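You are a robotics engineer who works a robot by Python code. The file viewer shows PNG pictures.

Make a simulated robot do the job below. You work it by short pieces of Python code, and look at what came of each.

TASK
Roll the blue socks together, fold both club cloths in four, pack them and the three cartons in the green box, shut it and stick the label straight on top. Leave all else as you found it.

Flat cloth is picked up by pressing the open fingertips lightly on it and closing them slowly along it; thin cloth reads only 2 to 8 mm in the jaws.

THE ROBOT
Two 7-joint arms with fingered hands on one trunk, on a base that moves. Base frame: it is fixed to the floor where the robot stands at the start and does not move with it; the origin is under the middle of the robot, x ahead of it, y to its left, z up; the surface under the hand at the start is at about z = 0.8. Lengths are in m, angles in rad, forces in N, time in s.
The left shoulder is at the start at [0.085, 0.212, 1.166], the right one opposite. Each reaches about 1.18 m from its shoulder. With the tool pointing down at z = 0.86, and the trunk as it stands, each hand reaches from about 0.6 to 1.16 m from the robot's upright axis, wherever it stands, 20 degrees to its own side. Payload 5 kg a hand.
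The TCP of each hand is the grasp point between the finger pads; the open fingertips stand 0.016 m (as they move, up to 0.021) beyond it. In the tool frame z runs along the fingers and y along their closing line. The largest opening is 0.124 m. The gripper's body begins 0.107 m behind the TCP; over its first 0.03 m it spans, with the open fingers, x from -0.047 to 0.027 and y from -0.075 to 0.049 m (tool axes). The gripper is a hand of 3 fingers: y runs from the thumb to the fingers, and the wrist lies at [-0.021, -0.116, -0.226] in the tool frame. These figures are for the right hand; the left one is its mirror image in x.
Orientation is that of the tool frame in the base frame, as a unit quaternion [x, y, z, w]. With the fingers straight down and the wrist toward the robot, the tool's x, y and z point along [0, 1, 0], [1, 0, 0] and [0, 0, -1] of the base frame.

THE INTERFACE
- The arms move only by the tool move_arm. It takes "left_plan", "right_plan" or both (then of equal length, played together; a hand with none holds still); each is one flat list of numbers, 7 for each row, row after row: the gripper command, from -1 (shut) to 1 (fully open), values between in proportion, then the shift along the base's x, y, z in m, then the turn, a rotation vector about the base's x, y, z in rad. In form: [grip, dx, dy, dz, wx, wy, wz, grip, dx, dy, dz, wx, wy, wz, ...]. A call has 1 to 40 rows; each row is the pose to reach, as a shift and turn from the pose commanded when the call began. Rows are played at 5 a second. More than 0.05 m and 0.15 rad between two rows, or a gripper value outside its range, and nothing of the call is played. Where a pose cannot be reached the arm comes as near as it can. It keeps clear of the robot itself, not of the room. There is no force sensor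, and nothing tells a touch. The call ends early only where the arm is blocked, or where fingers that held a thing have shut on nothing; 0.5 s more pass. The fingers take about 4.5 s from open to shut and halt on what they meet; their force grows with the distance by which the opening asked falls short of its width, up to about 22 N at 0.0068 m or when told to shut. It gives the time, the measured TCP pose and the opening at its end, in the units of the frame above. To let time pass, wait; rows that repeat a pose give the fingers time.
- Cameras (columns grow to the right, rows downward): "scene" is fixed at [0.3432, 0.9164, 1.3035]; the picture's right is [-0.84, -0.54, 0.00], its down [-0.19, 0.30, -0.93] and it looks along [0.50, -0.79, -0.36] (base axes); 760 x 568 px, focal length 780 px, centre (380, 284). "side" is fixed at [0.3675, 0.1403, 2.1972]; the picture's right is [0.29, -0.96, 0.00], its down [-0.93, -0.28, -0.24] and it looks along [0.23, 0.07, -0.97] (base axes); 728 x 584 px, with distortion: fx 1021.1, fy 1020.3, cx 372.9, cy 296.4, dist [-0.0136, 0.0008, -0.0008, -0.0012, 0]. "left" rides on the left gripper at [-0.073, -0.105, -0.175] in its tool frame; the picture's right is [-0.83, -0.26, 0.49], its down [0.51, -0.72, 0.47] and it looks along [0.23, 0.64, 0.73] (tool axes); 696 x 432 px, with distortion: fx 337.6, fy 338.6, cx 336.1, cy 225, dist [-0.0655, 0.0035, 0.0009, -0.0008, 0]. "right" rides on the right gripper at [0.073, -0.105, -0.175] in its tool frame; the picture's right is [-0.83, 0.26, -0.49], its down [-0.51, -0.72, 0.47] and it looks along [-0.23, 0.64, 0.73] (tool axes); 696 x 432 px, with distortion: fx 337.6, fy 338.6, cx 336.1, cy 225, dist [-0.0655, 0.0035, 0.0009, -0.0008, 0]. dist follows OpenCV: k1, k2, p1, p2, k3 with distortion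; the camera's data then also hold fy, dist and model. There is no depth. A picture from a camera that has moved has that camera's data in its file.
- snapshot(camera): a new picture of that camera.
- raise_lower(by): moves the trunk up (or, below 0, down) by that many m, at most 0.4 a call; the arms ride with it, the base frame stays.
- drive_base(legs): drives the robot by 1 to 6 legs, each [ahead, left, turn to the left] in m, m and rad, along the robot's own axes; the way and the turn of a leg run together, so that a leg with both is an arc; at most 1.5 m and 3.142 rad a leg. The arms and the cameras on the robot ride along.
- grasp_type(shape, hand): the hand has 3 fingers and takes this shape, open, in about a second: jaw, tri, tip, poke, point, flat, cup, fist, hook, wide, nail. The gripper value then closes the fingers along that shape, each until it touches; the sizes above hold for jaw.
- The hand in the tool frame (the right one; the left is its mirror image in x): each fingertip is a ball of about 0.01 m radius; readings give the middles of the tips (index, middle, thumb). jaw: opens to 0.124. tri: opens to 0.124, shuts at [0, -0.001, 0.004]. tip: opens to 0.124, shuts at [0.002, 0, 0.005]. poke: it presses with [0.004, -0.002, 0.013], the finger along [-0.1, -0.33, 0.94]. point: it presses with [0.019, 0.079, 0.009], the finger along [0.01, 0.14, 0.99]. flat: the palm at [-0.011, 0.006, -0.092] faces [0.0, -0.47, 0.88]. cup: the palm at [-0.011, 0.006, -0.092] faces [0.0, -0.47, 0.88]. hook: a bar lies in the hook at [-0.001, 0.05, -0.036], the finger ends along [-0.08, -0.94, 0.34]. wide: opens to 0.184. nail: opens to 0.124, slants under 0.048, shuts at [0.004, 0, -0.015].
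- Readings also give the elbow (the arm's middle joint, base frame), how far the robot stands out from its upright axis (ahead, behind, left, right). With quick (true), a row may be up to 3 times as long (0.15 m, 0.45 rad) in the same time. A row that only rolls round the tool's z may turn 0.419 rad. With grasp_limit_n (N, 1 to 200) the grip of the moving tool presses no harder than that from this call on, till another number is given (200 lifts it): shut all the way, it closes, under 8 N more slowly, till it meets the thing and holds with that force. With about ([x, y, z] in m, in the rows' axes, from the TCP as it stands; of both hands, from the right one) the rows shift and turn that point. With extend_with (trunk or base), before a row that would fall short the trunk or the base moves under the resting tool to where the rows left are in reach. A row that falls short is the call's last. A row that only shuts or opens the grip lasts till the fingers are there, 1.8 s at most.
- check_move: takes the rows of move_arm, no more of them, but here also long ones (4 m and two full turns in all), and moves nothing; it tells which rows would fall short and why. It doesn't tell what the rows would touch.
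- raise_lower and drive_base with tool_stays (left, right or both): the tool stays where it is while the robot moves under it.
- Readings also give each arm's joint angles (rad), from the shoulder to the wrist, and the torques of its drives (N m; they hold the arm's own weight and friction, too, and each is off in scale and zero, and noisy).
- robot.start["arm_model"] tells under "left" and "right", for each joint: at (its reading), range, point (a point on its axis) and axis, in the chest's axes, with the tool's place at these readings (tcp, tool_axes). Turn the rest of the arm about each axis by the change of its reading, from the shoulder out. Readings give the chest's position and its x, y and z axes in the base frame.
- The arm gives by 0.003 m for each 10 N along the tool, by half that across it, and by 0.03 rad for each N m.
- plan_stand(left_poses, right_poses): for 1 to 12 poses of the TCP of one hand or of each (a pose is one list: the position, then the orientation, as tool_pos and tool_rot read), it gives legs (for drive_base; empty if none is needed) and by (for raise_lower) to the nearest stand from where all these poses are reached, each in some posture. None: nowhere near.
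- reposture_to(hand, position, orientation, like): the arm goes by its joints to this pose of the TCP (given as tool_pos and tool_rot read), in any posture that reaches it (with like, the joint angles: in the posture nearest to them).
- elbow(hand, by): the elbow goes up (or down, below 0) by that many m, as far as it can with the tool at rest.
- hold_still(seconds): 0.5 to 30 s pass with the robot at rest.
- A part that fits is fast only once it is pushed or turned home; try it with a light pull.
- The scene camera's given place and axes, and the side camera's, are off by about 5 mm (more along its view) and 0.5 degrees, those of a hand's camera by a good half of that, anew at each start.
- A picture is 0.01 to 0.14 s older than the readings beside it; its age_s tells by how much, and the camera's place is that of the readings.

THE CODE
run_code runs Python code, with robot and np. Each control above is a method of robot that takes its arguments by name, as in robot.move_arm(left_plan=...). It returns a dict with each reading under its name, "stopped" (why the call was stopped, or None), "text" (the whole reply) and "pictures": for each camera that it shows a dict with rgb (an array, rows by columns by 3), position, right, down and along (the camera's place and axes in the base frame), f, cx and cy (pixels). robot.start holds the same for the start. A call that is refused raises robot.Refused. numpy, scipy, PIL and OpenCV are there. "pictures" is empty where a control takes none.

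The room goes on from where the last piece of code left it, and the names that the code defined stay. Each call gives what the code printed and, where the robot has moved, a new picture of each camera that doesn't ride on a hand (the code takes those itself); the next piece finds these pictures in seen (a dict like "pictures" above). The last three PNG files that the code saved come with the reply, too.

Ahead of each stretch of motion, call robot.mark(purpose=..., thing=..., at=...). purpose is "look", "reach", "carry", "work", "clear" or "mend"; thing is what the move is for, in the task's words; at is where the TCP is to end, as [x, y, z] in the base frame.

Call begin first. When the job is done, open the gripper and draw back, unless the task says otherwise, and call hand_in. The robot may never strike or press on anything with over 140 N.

Request:
begin()

```text
The code runs in /workdir/runs/start0.
clock: 0.0
left_tool_pos: [0.5616, 0.3976, 1.0136]
left_tool_rot: [0.707, 0.708, -0.002, 0.001]
left_opening: 0.1236
left_shape: jaw
left_fingertips: [[-0.0089, 0.071, 0.0033], [0.0156, 0.0706, 0.0043], [0.0004, -0.0723, 0.002]]
left_joint angles: [0.841, 1.042, 0.211, 2.347, 1.084, -1.775, 0.576]
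left_joint torques: [17.95, 19.95, 6.74, 1.35, -0.62, 1.89, -0.1]
left_elbow: [0.184, 0.629, 0.9499]
right_tool_pos: [0.6814, -0.1341, 0.9395]
right_tool_rot: [0.707, 0.707, 0.002, 0.001]
right_opening: 0.1236
right_shape: jaw
right_fingertips: [[0.0085, 0.0713, 0.0035], [-0.0158, 0.0722, 0.0054], [-0.0002, -0.0719, 0.0015]]
right_joint angles: [1.204, 0.382, -0.396, 2.199, 0.387, -2.009, 0.597]
right_joint torques: [30.94, 4.06, 5.88, 10.95, -0.82, 0.7, -0.69]
right_elbow: [0.3809, -0.3771, 0.827]
trunk travel left (down, up): [-0.359, 0.204]
robot x, y, heading: [0.0007, 0.0001, 0.0]
stands out: [0.78, 0.28, 0.73, 0.46]
chest position: [0.068, -0.0001, 1.1765]
chest axes: [[0.8473, 0.0, -0.5312], [0.0, 1.0, 0.0], [0.5312, 0.0, 0.8473]]
at 0 s; pictures: scene, side
```

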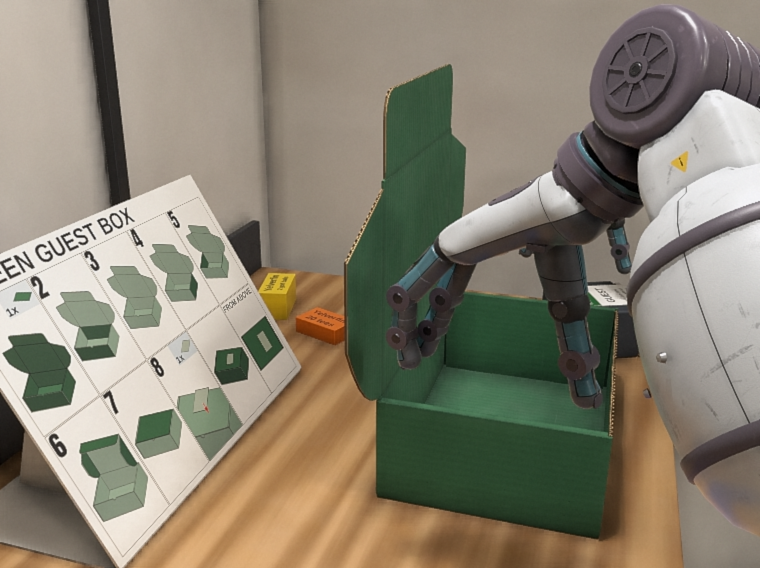

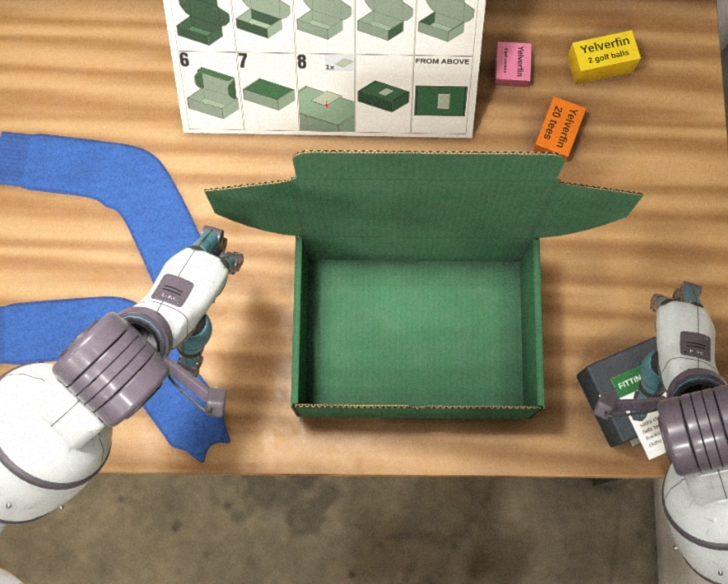

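```python
import numpy as np, cv2, json
from PIL import Image
print(robot.start.keys())
for k,v in robot.start.items():
    if k not in('pictures','text'): print(k, v)
P={}
for c in ['scene','side','left','right']:
    r=robot.snapshot(camera=c)
    p=r['pictures'][c]
    P[c]=p
    print(c,{k:v for k,v in p.items() if k!='rgb'})
    Image.fromarray(p['rgb']).save(f'{c}0.png')
print(r['text'])
Image.fromarray(P['left']['rgb']).resize((1392,864),Image.LANCZOS).save('l.png')
Image.fromarray(P['right']['rgb']).resize((1392,864),Image.LANCZOS).save('r.png')
```

```text
dict_keys(['stopped', 'text', 'clock', 'left_tool_pos', 'left_tool_rot', 'left_opening', 'left_shape', 'left_fingertips', 'left_joint angles', 'left_joint torques', 'left_elbow', 'right_tool_pos', 'right_tool_rot', 'right_opening', 'right_shape', 'right_fingertips', 'right_joint angles', 'right_joint torques', 'right_elbow', 'trunk travel left (down, up)', 'robot x, y, heading', 'stands out', 'chest position', 'chest axes', 'pictures', 'arm_model'])
stopped None
clock 0.0
left_tool_pos [0.5616, 0.3976, 1.0136]
left_tool_rot [0.707, 0.708, -0.002, 0.001]
left_opening 0.1236
left_shape jaw
left_fingertips [[-0.0089, 0.071, 0.0033], [0.0156, 0.0706, 0.0043], [0.0004, -0.0723, 0.002]]
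left_joint angles [0.841, 1.042, 0.211, 2.347, 1.084, -1.775, 0.576]
left_joint torques [17.95, 19.95, 6.74, 1.35, -0.62, 1.89, -0.1]
left_elbow [0.184, 0.629, 0.9499]
right_tool_pos [0.6814, -0.1341, 0.9395]
right_tool_rot [0.707, 0.707, 0.002, 0.001]
right_opening 0.1236
right_shape jaw
right_fingertips [[0.0085, 0.0713, 0.0035], [-0.0158, 0.0722, 0.0054], [-0.0002, -0.0719, 0.0015]]
right_joint angles [1.204, 0.382, -0.396, 2.199, 0.387, -2.009, 0.597]
right_joint torques [30.94, 4.06, 5.88, 10.95, -0.82, 0.7, -0.69]
right_elbow [0.3809, -0.3771, 0.827]
trunk travel left (down, up) [-0.359, 0.204]
robot x, y, heading [0.0007, 0.0001, 0.0]
stands out [0.78, 0.28, 0.73, 0.46]
chest position [0.068, -0.0001, 1.1765]
chest axes [[0.8473, 0.0, -0.5312], [0.0, 1.0, 0.0], [0.5312, 0.0, 0.8473]]
arm_model {'left': {'at': [0.84125, 1.04283, 0.21188, 2.34764, 1.0835, -1.77517, 0.57526], 'range': [[-1.15192, 2.96706], [-0.40143, 2.56563], [-2.56563, 2.56563], [0.03491, 2.51327], [-2.86234, 2.86234], [-2.00713, 2.00713], [-3.00197, 3.00197]], 'point': [[0.02, 0.1279, 0.0], [0.02, 0.2117, 0.0], [0.0739, 0.3357, -0.0482], [0.2182, 0.6288, -0.1301], [0.2556, 0.5787, 0.0016], [0.2871, 0.4195, 0.2543], [0.3385, 0.4194, 0.2345]], 'axis': [[0.0, -1.0, 0.0], [0.6665, 0.0, 0.7455], [-0.3756, -0.8638, 0.3358], [0.7697, -0.4925, -0.4061], [-0.1048, 0.53, -0.8415], [-0.196, -0.8406, -0.505], [-0.9334, 0.0021, 0.3588]], 'slides': [False, False, False, False, False, False, False], 'tcp': [0.5047, 0.3975, 0.1244], 'tool_axes': [[0.0009, 1.0, -0.0034], [0.8483, 0.001, 0.5296], [0.5296, -0.0034, -0.8483]]}, 'right': {'at': [1.2048, 0.3817, -0.39602, 2.19999, 0.38729, -2.00887, 0.59725], 'range': [[-1.15192, 2.96706], [-0.40143, 2.56563], [-2.56563, 2.56563], [0.03491, 2.51327], [-2.86234, 2.86234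], [-2.00713, 2.00713], [-3.00197, 3.00197]], 'point': [[0.02, -0.128, 0.0], [0.02, -0.2117, 0.0], [0.1444, -0.2652, -0.0477], [0.4513, -0.3771, -0.1298], [0.4672, -0.3084, -0.0021], [0.4268, -0.1557, 0.2532], [0.4783, -0.1556, 0.2339]], 'axis': [[0.0, -1.0, 0.0], [-0.3578, 0.0, -0.9338], [0.8666, -0.3724, -0.3321], [-0.1828, -0.8562, 0.4831], [-0.1346, 0.5086, 0.8504], [0.1986, -0.827, 0.526], [0.9362, 0.0013, -0.3514]], 'slides': [False, False, False, False, False, False, False], 'tcp': [0.6454, -0.134, 0.125], 'tool_axes': [[-0.0011, 1.0, 0.0007], [0.8441, 0.0006, 0.5362], [0.5362, 0.0012, -0.8441]]}}
scene {'position': array([0.3432, 0.9164, 1.3035]), 'right': array([-0.8418, -0.5398,  0.    ]), 'down': array([-0.1939,  0.3024, -0.9333]), 'along': array([ 0.5037, -0.7856, -0.3592]), 'f': 780.3, 'cx': 380.0, 'cy': 284.0, 'age_s': 0.044}
side {'position': array([0.3675, 0.1403, 2.1972]), 'right': array([ 0.287 , -0.9579,  0.    ]), 'down': array([-0.931 , -0.279 , -0.2355]), 'along': array([ 0.2256,  0.0676, -0.9719]), 'f': 1021.1, 'cx': 372.9, 'cy': 296.4, 'fy': 1020.3, 'dist': array([-0.0136,  0.0008, -0.0008, -0.0012,  0.    ]), 'model': 'radial', 'age_s': 0.042}
left {'position': array([0.4571, 0.3257, 1.1893]), 'right': array([-0.261 , -0.8326, -0.4885]), 'down': array([-0.7238,  0.5036, -0.4718]), 'along': array([ 0.6388,  0.2305, -0.734 ]), 'f': 337.6, 'cx': 336.1, 'cy': 225.0, 'fy': 338.6, 'dist': array([-0.0655,  0.0035,  0.0009, -0.0008,  0.    ]), 'model': 'radial', 'age_s': 0.033}
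right {'position': array([ 0.5743, -0.0616,  1.1152]), 'right': array([ 0.2605, -0.83  ,  0.4932]), 'down': array([-0.7178, -0.5081, -0.4759]), 'along': array([ 0.6456, -0.2301, -0.7282]), 'f': 337.6, 'cx': 336.1, 'cy': 225.0, 'fy': 338.6, 'dist': array([-0.0655,  0.0035,  0.0009, -0.0008,  0.    ]), 'model': 'radial', 'age_s': 0.048}
taken
at 0 s; pictures: right0.png, l.png, r.png
```

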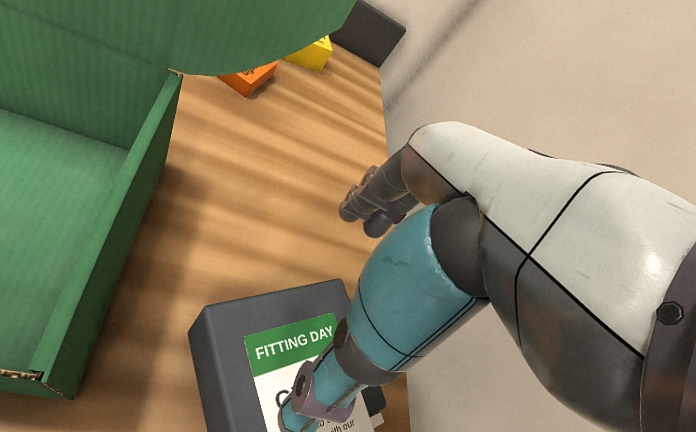

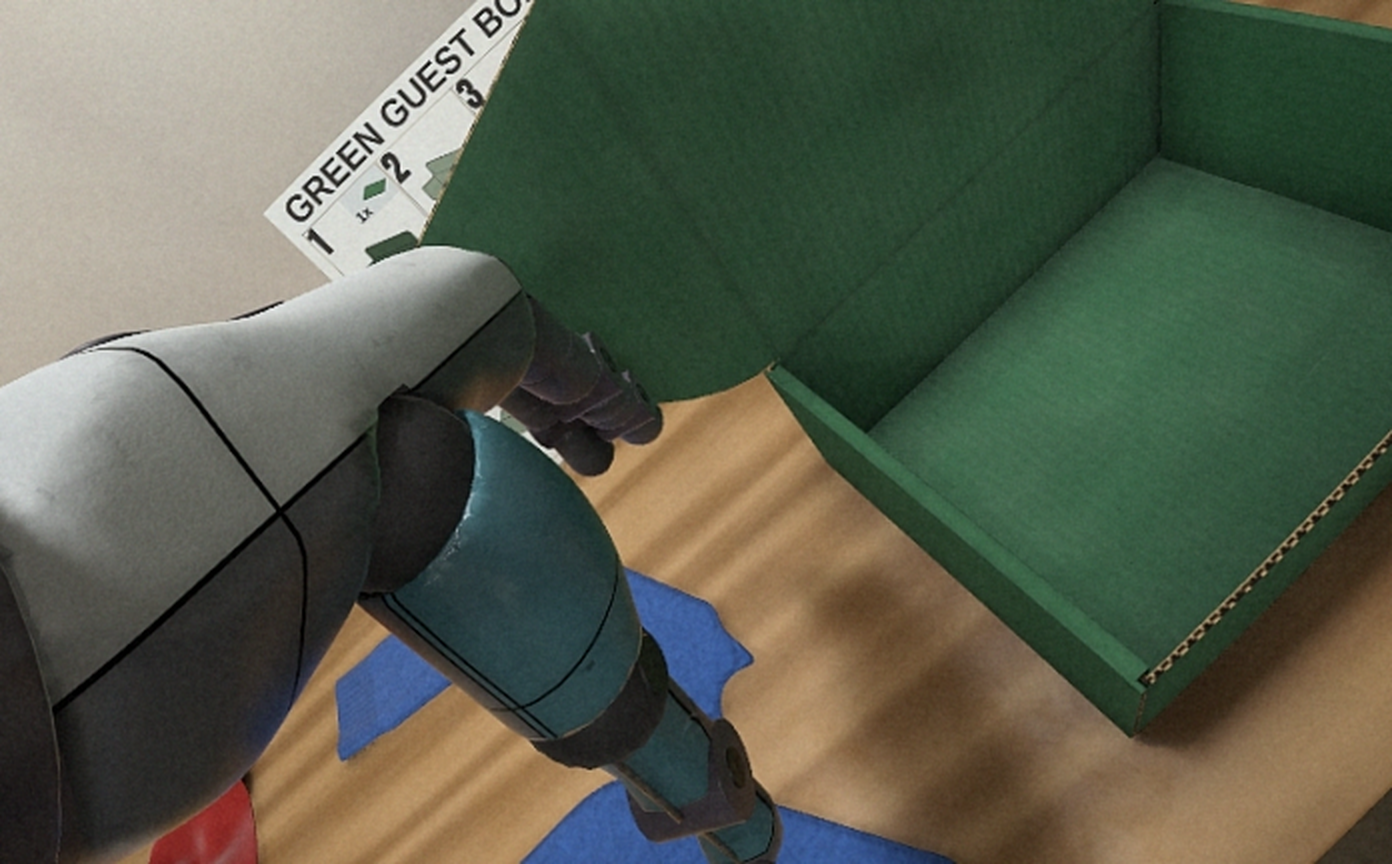

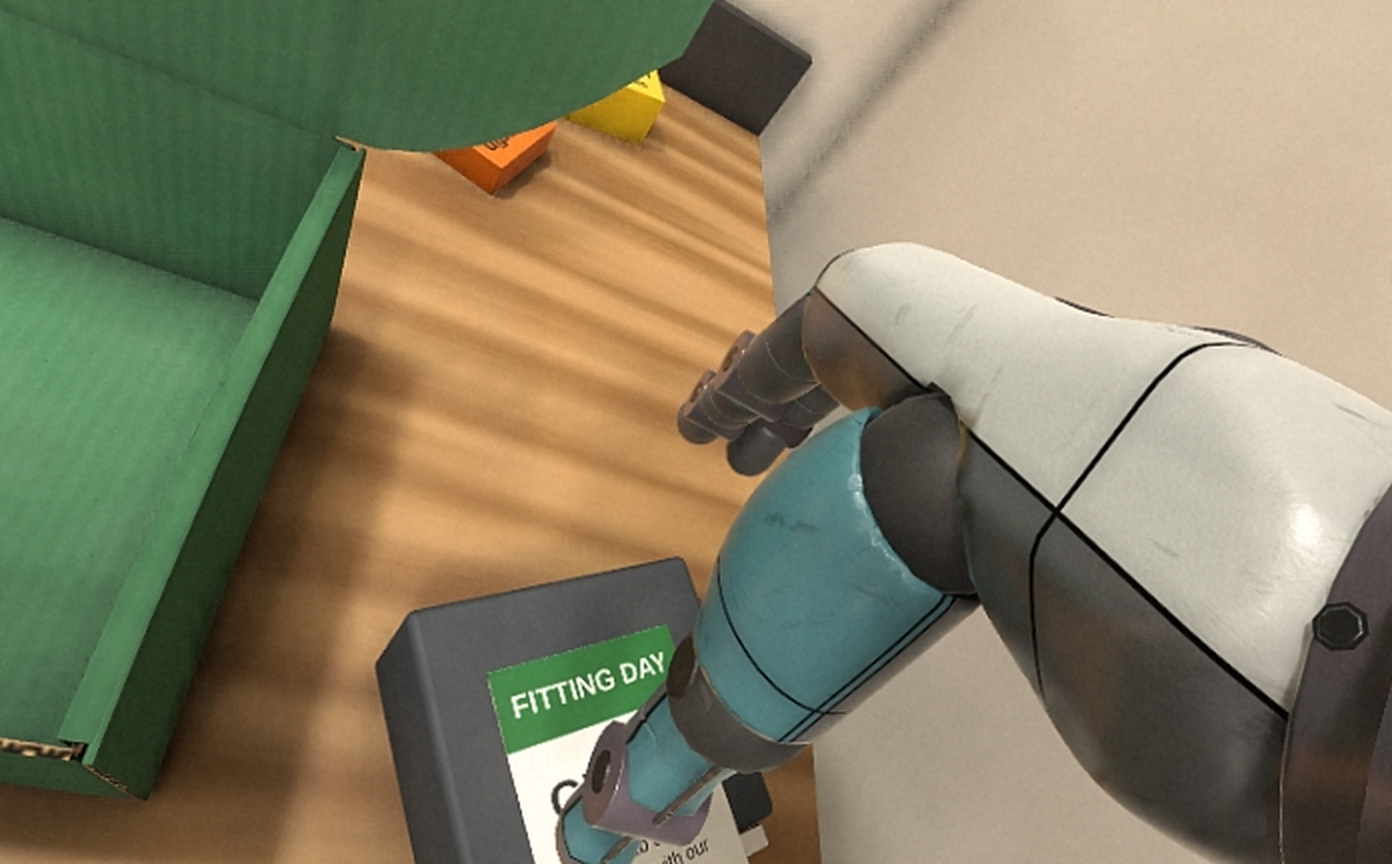

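```python
def crop(p,x0,y0,x1,y1,s,name):
    im=Image.fromarray(p['rgb'] if isinstance(p,dict) else p).crop((x0,y0,x1,y1))
    im.resize((int((x1-x0)*s),int((y1-y0)*s)),Image.LANCZOS).save(name)
crop(P['scene'],0,160,320,568,3.5,'a.png')
crop(P['side'],150,0,500,150,5,'b.png')
crop(P['side'],0,0,728,584,2,'c.png')
```

```text
at 0 s; pictures: a.png, b.png, c.png
```

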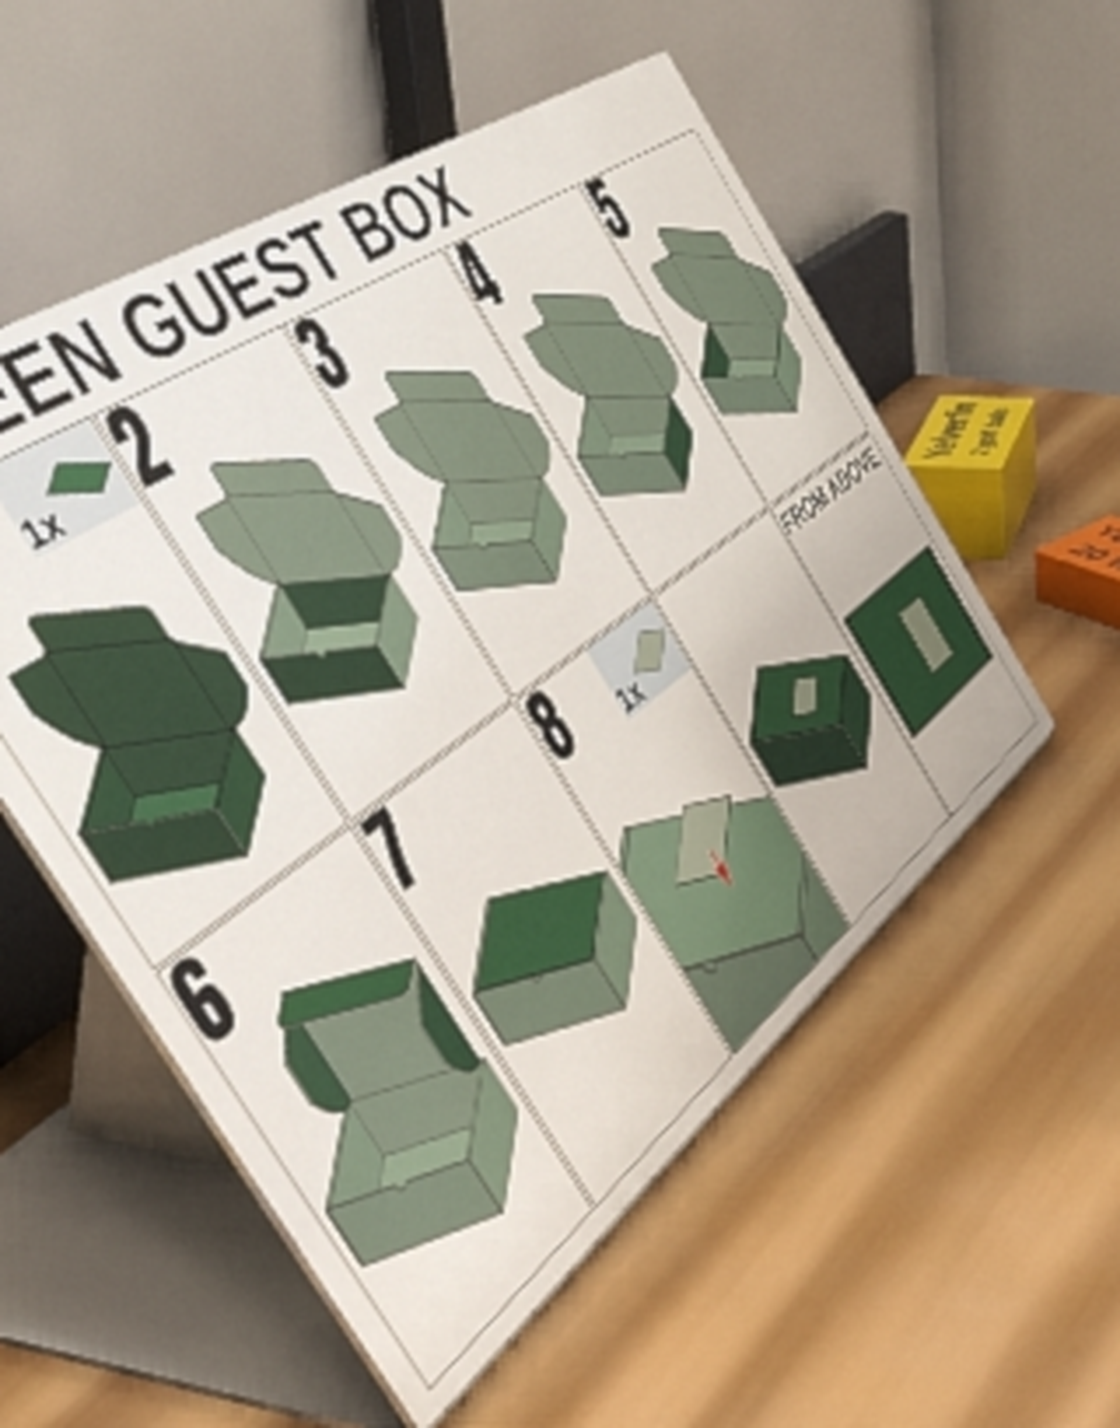

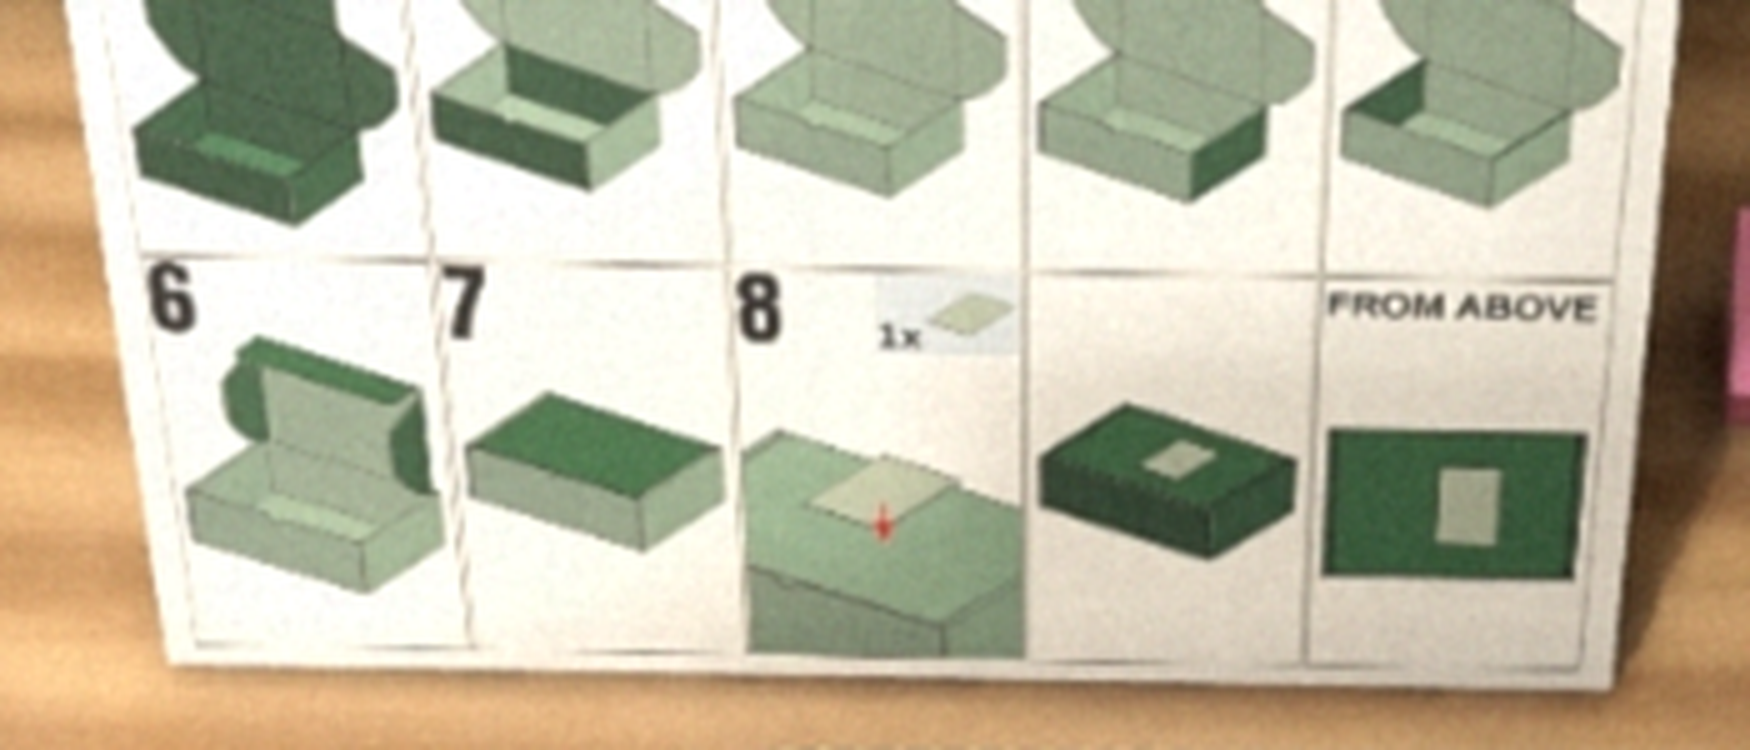

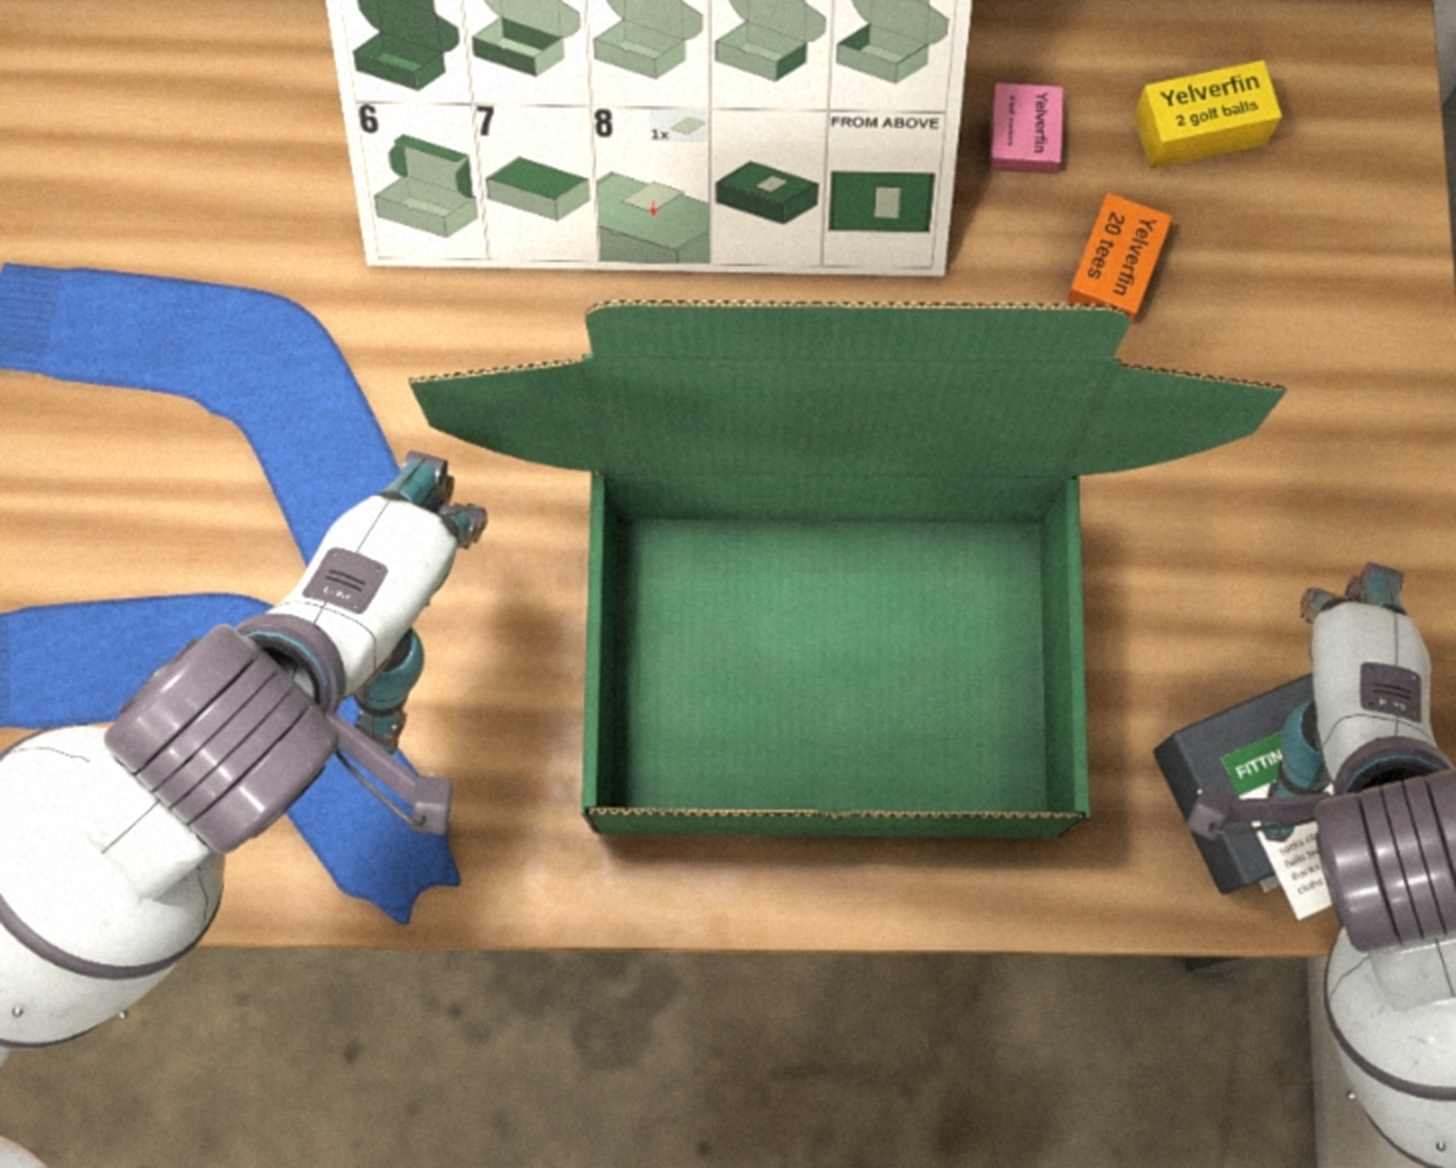

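```python
from scipy.spatial.transform import Rotation as Rot
from scipy.optimize import least_squares
np.set_printoptions(precision=4,suppress=True,linewidth=160)
def Kof(p): return np.array([[p['f'],0,p['cx']],[0,p.get('fy',p['f']),p['cy']],[0,0,1.]])
def Dof(p): return np.array(p.get('dist',np.zeros(5)),float)
def Rof(p):
    M=np.array([p['right'],p['down'],p['along']],float)
    u,s,vt=np.linalg.svd(M); return u@vt
def ray(p,uv):
    n=cv2.undistortPoints(np.array(uv,float).reshape(1,1,2),Kof(p),Dof(p)).ravel()
    d=Rof(p).T@np.array([n[0],n[1],1.]); return np.array(p['position'],float),d/np.linalg.norm(d)
def onz(p,uv,z):
    o,d=ray(p,uv); return o+d*(z-o[2])/d[2]
def proj(p,X):
    X=np.array(X,float).reshape(-1,3)
    c=(X-p['position'])@Rof(p).T
    uv,_=cv2.projectPoints(c,np.zeros(3),np.zeros(3),Kof(p),Dof(p))
    uv=uv.reshape(-1,2)
    return uv if len(uv)>1 else uv[0]
def tri(*obs):
    A=np.zeros((3,3));b=np.zeros(3);rs=[]
    for p,uv in obs:
        o,d=ray(p,uv);M=np.eye(3)-np.outer(d,d);A+=M;b+=M@o;rs.append((o,M))
    X=np.linalg.solve(A,b)
    return X,[round(float(np.linalg.norm(M@(X-o))),4) for o,M in rs]
S,C,L,R=P['side'],P['scene'],P['left'],P['right']
print('front left top',tri((S,(293,405)),(C,(610,437)),(L,(571,343))))
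print('front left bot',tri((S,(298,416)),(C,(602,538)),(L,(567,368))))
print('back left top',tri((S,(296,237)),(C,(377,400)),(L,(384,186))))
print('front right top',tri((S,(544,407)),(C,(617,312)),(R,(42,380))))
print('front right bot',tri((S,(539,417)),(R,(73,399))))
print('back right top',tri((S,(539,239)),(R,(181,75))))
print('left wing tip',tri((S,(205,190)),(C,(346,263))))
print('right wing tip',tri((S,(643,194)),(C,(465,146))))
print('lid top left',tri((S,(295,178)),(C,(383,182))))
print('lid top right',tri((S,(559,181)),(C,(451,133))))
print('flap top left',tri((S,(300,151)),(C,(388,90))))
print('flap top right',tri((S,(559,154)),(C,(449,64))))
print('board corner R',tri((S,(473,137)),(C,(301,369))))
print('board corner L',tri((S,(183,132)),(C,(120,567))))
print('inner back right bot',tri((S,(521,261)),(C,(444,365)),(L,(580,79))))
```

```text
front left top (array([0.499 , 0.2847, 0.9167]), [0.0022, 0.0005, 0.0017])
front left bot (array([0.4969, 0.2847, 0.8059]), [0.0038, 0.0027, 0.0019])
back left top (array([0.7109, 0.3468, 0.9173]), [0.0023, 0.0023, 0.0039])
front right top (array([ 0.585 , -0.0191,  0.9126]), [0.0049, 0.0016, 0.0033])
front right bot (array([ 0.5844, -0.0254,  0.8443]), [0.0029, 0.0029])
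back right top (array([0.8012, 0.0433, 0.9167]), [0.0001, 0.0001])
left wing tip (array([0.6863, 0.435 , 1.095 ]), [0.0018, 0.0018])
right wing tip (array([ 0.8236, -0.0443,  1.0964]), [0.0027, 0.0027])
lid top left (array([0.7157, 0.3336, 1.1368]), [0.0018, 0.0018])
lid top right (array([0.7959, 0.0537, 1.1319]), [0.0037, 0.0037])
flap top left (array([0.7181, 0.3226, 1.217 ]), [0.0023, 0.0023])
flap top right (array([0.7922, 0.0682, 1.2154]), [0.002, 0.002])
board corner R (array([0.9581, 0.1646, 0.8073]), [0.0028, 0.0028])
board corner L (array([0.8434, 0.5697, 0.8157]), [0.0008, 0.0008])
inner back right bot (array([0.795 , 0.0499, 0.8055]), [0.005, 0.0029, 0.0051])
at 0 s; pictures: none, as the robot has not moved
```

```python
ZT=0.802
a=onz(S,(120,474),ZT); b=onz(S,(650,478),ZT)
print(a,b, np.degrees(np.arctan2(*(a-b)[[1,0]]))-90)
TH=np.arctan2(*(a-b)[[1,0]])-np.pi/2
EN=np.array([np.cos(TH),np.sin(TH),0]); EU=np.array([-np.sin(TH),np.cos(TH),0]); EZ=np.array([0,0,1.])
RT=np.array([EN,EU,EZ]).T
def T2B(v): return RT@np.array(v,float)
def B2T(v): return RT.T@np.array(v,float)
print(B2T(a),B2T(b))
from PIL import ImageDraw
def topview(p,n0,n1,u0,u1,z,res=0.001,name=None,grid=0.05):
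    ns=np.arange(n1,n0,-res); us=np.arange(u1,u0,-res)
    N,U=np.meshgrid(ns,us,indexing='ij')
    X=N[...,None]*EN+U[...,None]*EU+z*EZ
    c=(X.reshape(-1,3)-p['position'])@Rof(p).T
    ok=(c[:,2]>0.02)&(np.hypot(c[:,0],c[:,1])<1.6*c[:,2])
    x=c[:,0]/c[:,2];y=c[:,1]/c[:,2];k1,k2,p1,p2,k3=Dof(p);r2=x*x+y*y
    f=1+k1*r2+k2*r2*r2
    xd=x*f+2*p1*x*y+p2*(r2+2*x*x);yd=y*f+p1*(r2+2*y*y)+2*p2*x*y
    K=Kof(p);mx=(K[0,0]*xd+K[0,2]);my=(K[1,1]*yd+K[1,2]);mx[~ok]=-99
    im=cv2.remap(p['rgb'],mx.reshape(N.shape).astype('f4'),my.reshape(N.shape).astype('f4'),cv2.INTER_CUBIC)
    raw=im.copy()
    I=Image.fromarray(im);d=ImageDraw.Draw(I,'RGBA')
    if grid:
        for n in np.arange(np.ceil(n0/grid)*grid,n1,grid):
            yy=(n1-n)/res;d.line([(0,yy),(I.width,yy)],fill=(255,255,255,70));d.text((2,yy),f'{n:.2f}',fill=(255,255,0,255))
        for u in np.arange(np.ceil(u0/grid)*grid,u1,grid):
            xx=(u1-u)/res;d.line([(xx,0),(xx,I.height)],fill=(255,255,255,70));d.text((xx+1,2),f'{u:.2f}',fill=(255,255,0,255))
    if name:I.save(name)
    return raw
topview(S,0.4,1.3,-0.55,0.65,ZT,0.0008,'a.png');
topview(L,0.4,1.4,-0.2,1.3,ZT,0.001,'b.png');
for nm,X in dict(fl=[0.499,0.2847,0.9167],bl=[0.7109,0.3468,0.9173],fr=[0.585,-0.0191,0.9126],br=[0.8012,0.0433,0.9167],lw=[0.6863,0.435,1.095],rw=[0.8236,-0.0443,1.0964],ll=[0.7157,0.3336,1.1368],lr=[0.7959,0.0537,1.1319],fll=[0.7181,0.3226,1.217],flr=[0.7922,0.0682,1.2154],bR=[0.9581,0.1646,0.8073],bL=[0.8434,0.5697,0.8157],cam=C['position']).items(): print(nm,B2T(X))
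```

```text
[0.3567 0.4934 0.802 ] [ 0.5568 -0.1939  0.802 ] 16.22459523270446
[0.4804 0.3741 0.802 ] [ 0.4804 -0.3418  0.802 ]
fl [0.5587 0.1339 0.9167]
bl [0.7795 0.1344 0.9173]
fr [ 0.5564 -0.1818  0.9126]
br [ 0.7814 -0.1823  0.9167]
lw [0.7805 0.2259 1.095 ]
rw [ 0.7784 -0.2727  1.0964]
ll [0.7804 0.1203 1.1368]
lr [ 0.7792 -0.1708  1.1319]
fll [0.7796 0.1091 1.217 ]
flr [ 0.7797 -0.1559  1.2154]
bR [ 0.9659 -0.1097  0.8073]
bL [0.969  0.3114 0.8157]
cam [0.5856 0.784  1.3035]
at 0 s; pictures: a.png, b.png
```

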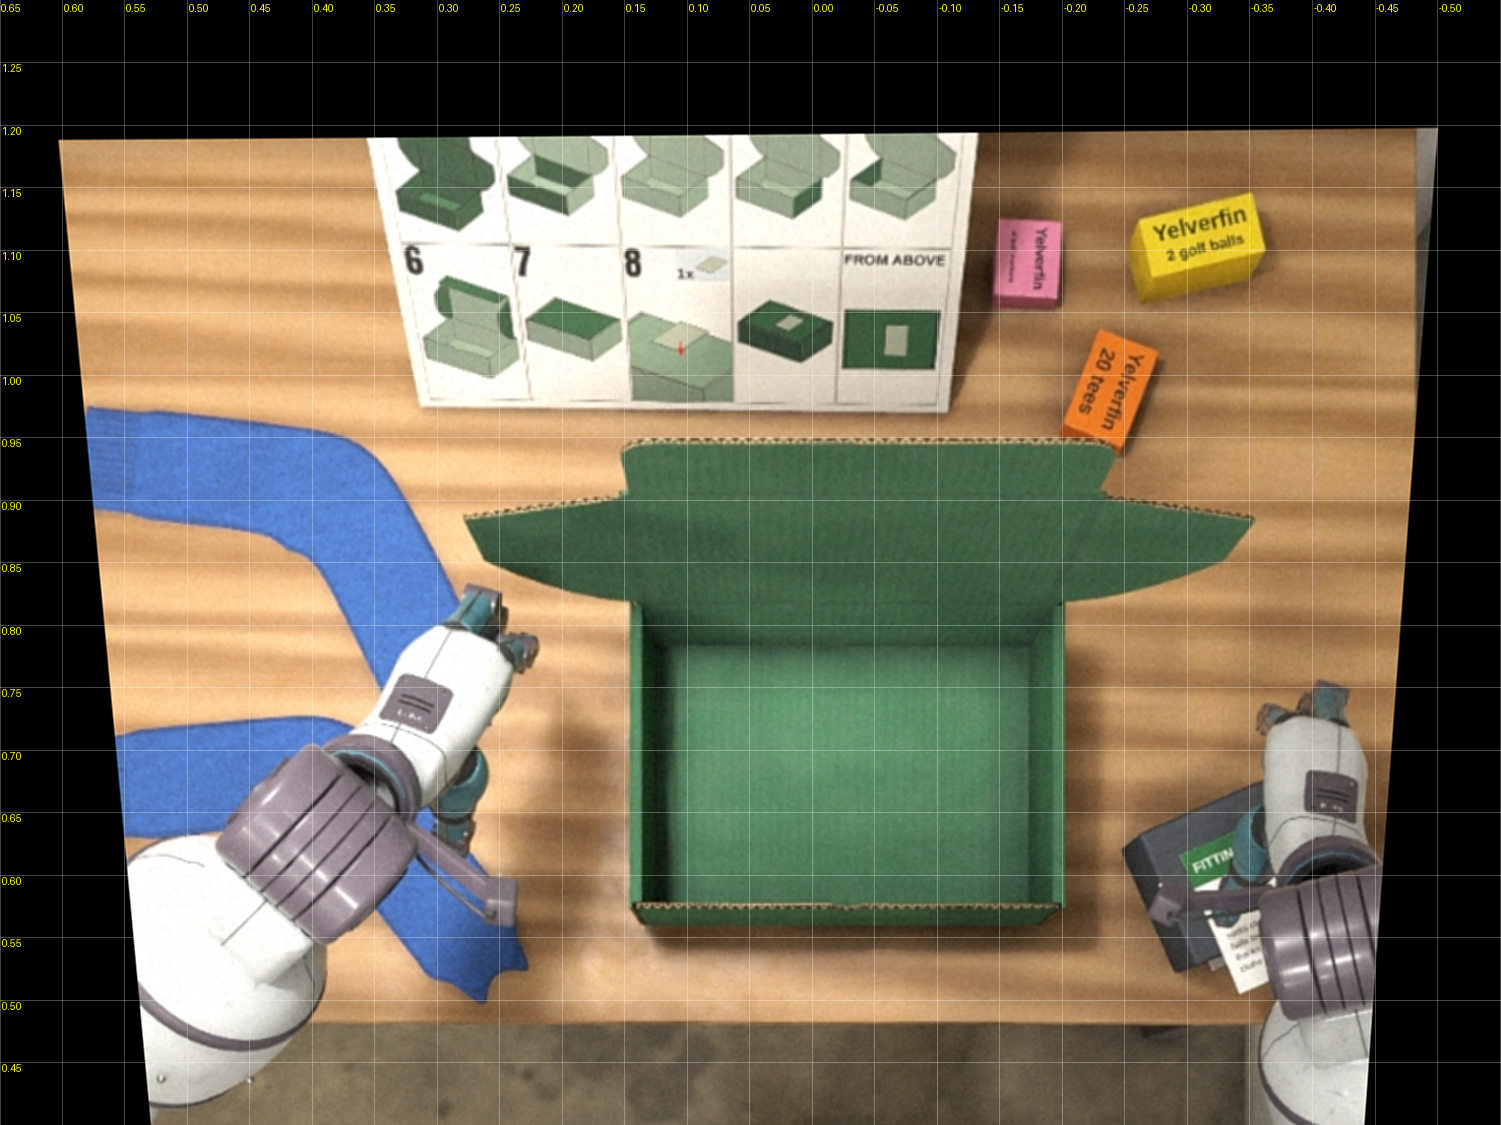

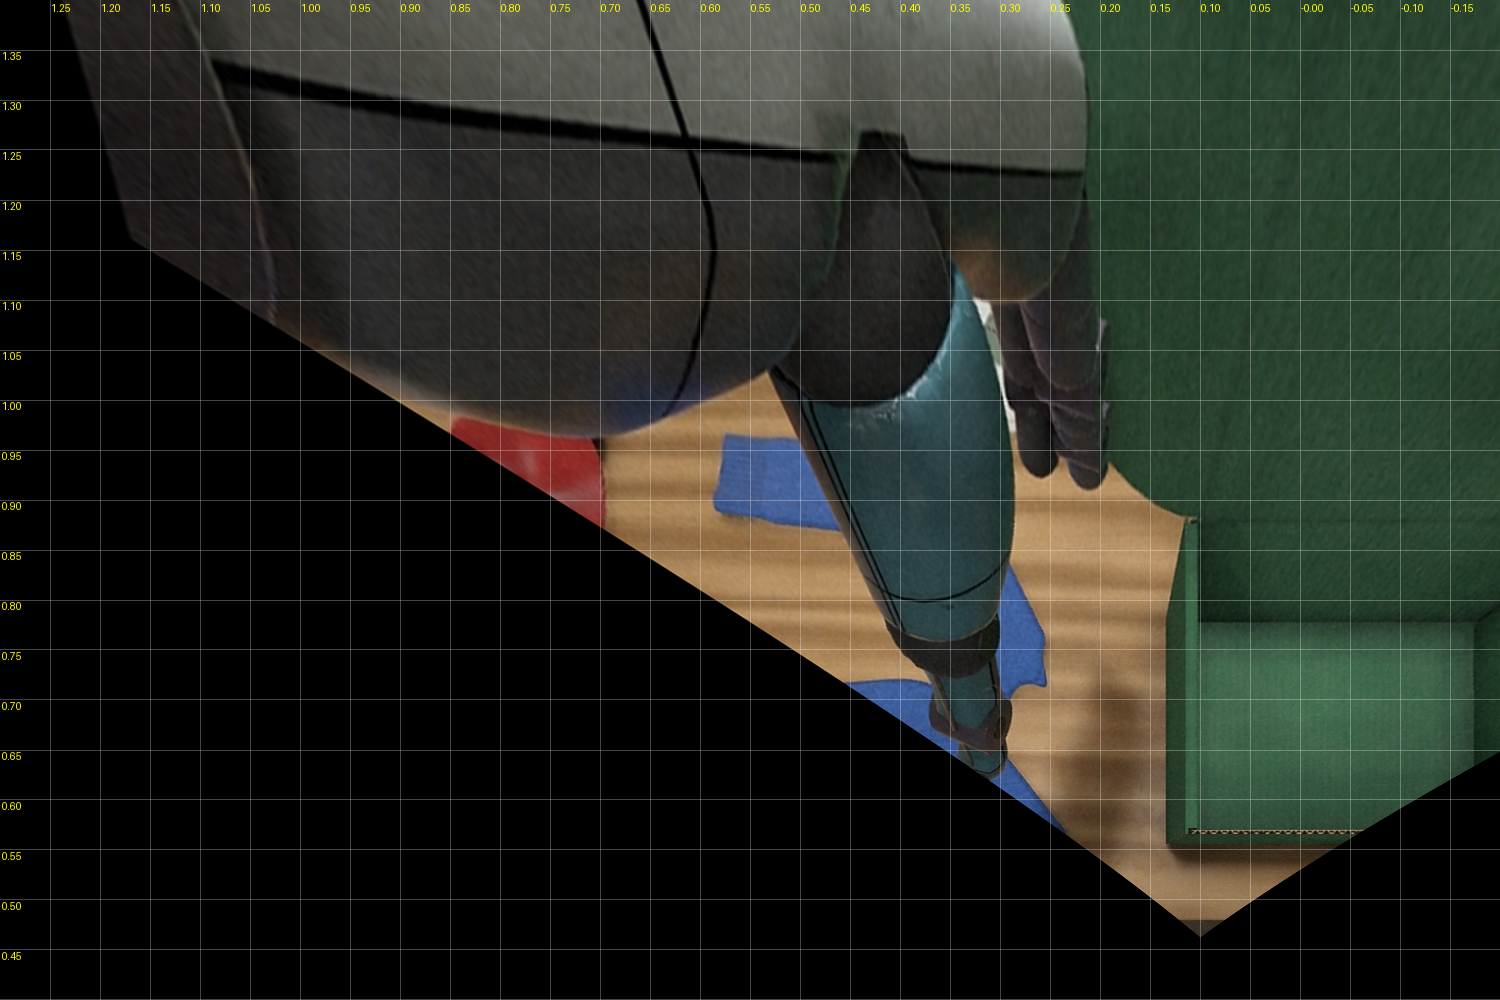

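```python
print('wall corner rays')
for p,uv in [(C,(262,50)),(C,(264,200)),(R,(472,2)),(R,(390,103)),(S,(659,490)),(S,(661,580))]:
    o,d=ray(p,uv);print(B2T(o),B2T(d), 'floor',B2T(onz(p,uv,0)))
def line2(p,uv): 
    o,d=ray(p,uv);return B2T(o)[:2],B2T(d)[:2]
o1,d1=line2(C,(263,120));o2,d2=line2(R,(430,50))
t=np.linalg.solve(np.array([d1,-d2]).T,o2-o1);print('corner',o1+t[0]*d1)
print('table back right', B2T(tri((C,(262,268)),(R,(380,67)))[0]), B2T(tri((C,(259,221)),(R,(405,31)))[0]))
AM=robot.start['arm_model']
def rotm(ax,a):
    x,y,z=ax;c,s=np.cos(a),np.sin(a);C_=1-c
    return np.array([[c+x*x*C_,x*y*C_-z*s,x*z*C_+y*s],[y*x*C_+z*s,c+y*y*C_,y*z*C_-x*s],[z*x*C_-y*s,z*y*C_+x*s,c+z*z*C_]])
for h in AM:
    m=AM[h]; m['ax']=np.array([np.array(a)/np.linalg.norm(a) for a in m['axis']]); m['pt']=np.array(m['point']); m['rg']=np.array(m['range'])
    u_,s_,v_=np.linalg.svd(np.array(m['tool_axes']).T); m['R0']=u_@v_
def fk(h,q,chest):
    m=AM[h];Rm=chest[1].copy();t=chest[0].copy();pts=[];axs=[]
    for i in range(7):
        pts.append(Rm@m['pt'][i]+t);axs.append(Rm@m['ax'][i])
        Ri=rotm(m['ax'][i],q[i]-m['at'][i]);ti=m['pt'][i]-Ri@m['pt'][i]
        t=Rm@ti+t;Rm=Rm@Ri
    return Rm@np.array(m['tcp'])+t,Rm@m['R0'],np.array(pts),np.array(axs)
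def chestof(r): return np.array(r['chest position']),np.array(r['chest axes']).T
ST=robot.start
for h in AM:
    p_,R_,pts,_=fk(h,ST[h+'_joint angles'],chestof(ST));print(p_,R_,pts,sep='\n')
    print(np.linalg.norm(pts[3]-pts[1]),np.linalg.norm(pts[5]-pts[3]))
```

```text
wall corner rays
[0.5856 0.784  1.3035] [ 0.4168 -0.9059 -0.0752] floor [  7.8093 -14.9148   0.    ]
[0.5856 0.784  1.3035] [ 0.4108 -0.8755 -0.2545] floor [ 2.6899 -3.7     0.    ]
[ 0.5342 -0.2196  1.1152] [ 0.8838 -0.4433 -0.1498] floor [ 7.1125 -3.519   0.    ]
[ 0.5342 -0.2196  1.1152] [ 0.8003 -0.406  -0.4412] floor [ 2.5571 -1.2459  0.    ]
[0.3921 0.032  2.1972] [ 0.05   -0.2657 -0.9627] floor [ 0.5061 -0.5744  0.    ]
[0.3921 0.032  2.1972] [-0.031  -0.2635 -0.9642] floor [ 0.3214 -0.5684  0.    ]
corner [ 1.2063 -0.5532]
table back right [ 1.1928 -0.482   0.8076] [ 1.191  -0.4791  0.8976]
[0.5618 0.397  1.0131]
[[-0.0011  1.     -0.0033]
 [ 1.      0.001  -0.0051]
 [-0.0051 -0.0033 -1.    ]]
[[0.0849 0.1278 1.1659]
 [0.0849 0.2116 1.1659]
 [0.105  0.3355 1.0963]
 [0.1838 0.6285 0.95  ]
 [0.2856 0.5785 1.0416]
 [0.4467 0.4194 1.2389]
 [0.4797 0.4192 1.1948]]
0.4797778389875026 0.4430924333027149
[ 0.6813 -0.1345  0.9388]
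[[ 0.0002  1.      0.0043]
 [ 1.     -0.0002  0.0005]
 [ 0.0005  0.0043 -1.    ]]
[[ 0.0849 -0.1281  1.1659]
 [ 0.0849 -0.2118  1.1659]
 [ 0.1649 -0.2653  1.0593]
 [ 0.3811 -0.3773  0.8266]
 [ 0.4627 -0.3087  0.9262]
 [ 0.5645 -0.156   1.1637]
 [ 0.5978 -0.1559  1.12  ]]
0.4798367348982031 0.4430807764528151
at 0 s; pictures: none, as the robot has not moved
```

```python
def show(r):
    global LAST
    LAST=r
    print('stopped:',r['stopped'],'clock',r['clock'])
    for h in('left','right'):
        print(h,'T',B2T(r[h+'_tool_pos']),'open',r[h+'_opening'],'elbowT',B2T(r[h+'_elbow']),'q',r[h+'_joint angles'])
    b=r['robot x, y, heading'];print('base T',B2T([b[0],b[1],0])[:2],np.degrees(b[2]-TH),'chest',r['chest position'],r['chest axes'][0],r['trunk travel left (down, up)'])
robot.mark(purpose='reach',thing='far blue sock',at=list(T2B([0.92,0.55,0.9])))
r=robot.raise_lower(by=0.2);show(r);print(r['text'])
```

```text
stopped: None clock 3.1
left T [0.6515 0.2241 1.2124] open 0.1236 elbowT [0.3117 0.5808 1.216 ] q [0.646, 1.145, -0.141, 2.183, 1.066, -1.59, 0.607]
right T [ 0.6178 -0.3195  1.138 ] open 0.1236 elbowT [ 0.2142 -0.4309  1.0459] q [0.834, 0.332, -0.387, 1.997, 0.346, -1.888, 0.51]
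base T [ 0.0008 -0.0001] -16.224595232704452 chest [-0.0112, 0.0002, 1.3779] [0.9904, -0.0001, -0.1379] [-0.559, 0.004]
clock: 3.1
left_tool_pos: [0.5629, 0.3972, 1.2124]
left_tool_rot: [0.708, 0.706, -0.001, 0.0]
left_opening: 0.1236
left_shape: jaw
left_fingertips: [[-0.0089, 0.071, 0.0033], [0.0156, 0.0706, 0.0043], [0.0004, -0.0723, 0.002]]
left_joint angles: [0.646, 1.145, -0.141, 2.183, 1.066, -1.59, 0.607]
left_joint torques: [20.79, 19.02, 8.87, 0.32, -0.8, 1.9, -0.26]
left_elbow: [0.137, 0.6448, 1.216]
right_tool_pos: [0.6825, -0.1342, 1.138]
right_tool_rot: [0.707, 0.708, 0.004, 0.001]
right_opening: 0.1236
right_shape: jaw
right_fingertips: [[0.0085, 0.0713, 0.0035], [-0.0158, 0.0722, 0.0054], [-0.0002, -0.0719, 0.0015]]
right_joint angles: [0.834, 0.332, -0.387, 1.997, 0.346, -1.888, 0.51]
right_joint torques: [32.77, 2.23, 5.21, 12.39, -0.58, 0.79, -0.71]
right_elbow: [0.3261, -0.3539, 1.0459]
trunk travel left (down, up): [-0.559, 0.004]
robot x, y, heading: [0.0008, 0.0001, 0.0]
stands out: [0.78, 0.26, 0.74, 0.44]
chest position: [-0.0112, 0.0002, 1.3779]
chest axes: [[0.9904, -0.0001, -0.1379], [0.0, 1.0, 0.0], [0.1379, 0.0, 0.9904]]
at 3 s; pictures: scene, side
```

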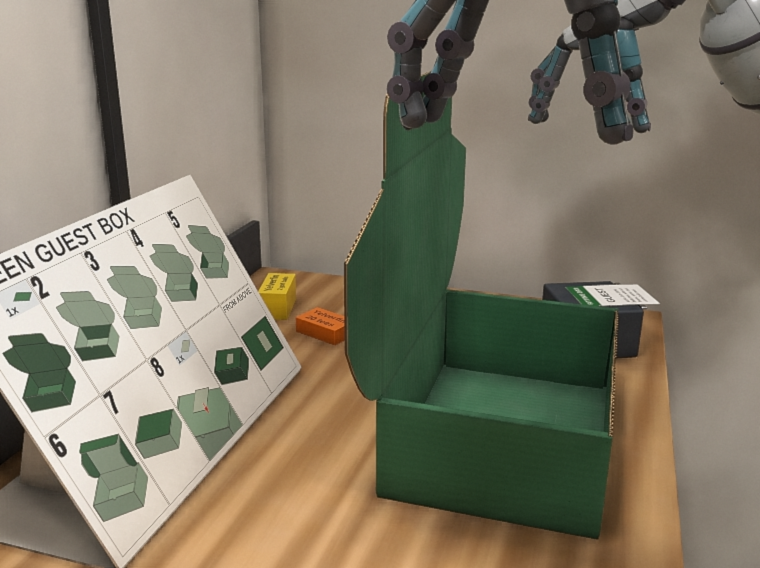

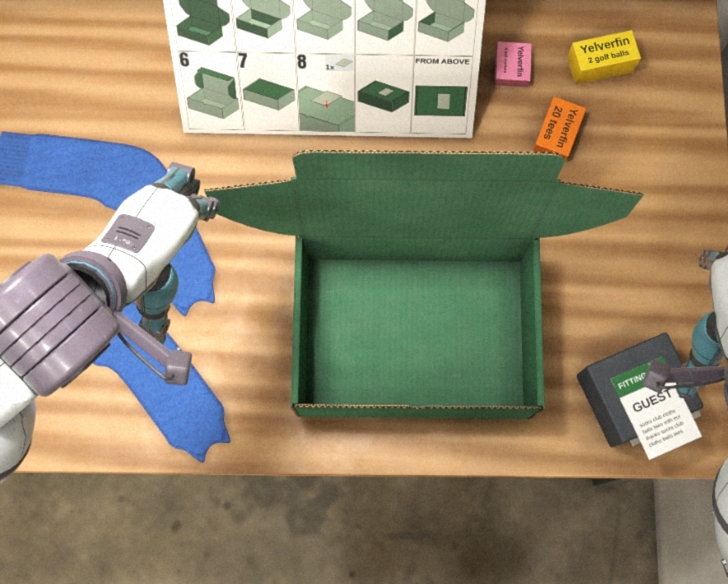

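```python
def snap(*cams):
    out=[]
    for c in cams:
        p=robot.snapshot(camera=c)['pictures'][c]; out.append(p); HIST.append((LAST['clock'],c,p))
    return out if len(out)>1 else out[0]
HIST=[]
L1,R1,S1,C1=snap('left','right','side','scene')
def save(p,name,s=2): 
    im=Image.fromarray(p['rgb']); im.resize((int(im.width*s),int(im.height*s)),Image.LANCZOS).save(name)
save(L1,'a.png');save(R1,'b.png')
topview(L1,0.4,1.25,0.1,1.3,ZT,0.001,'c.png');
```

```text
at 3 s; pictures: a.png, b.png, c.png
```

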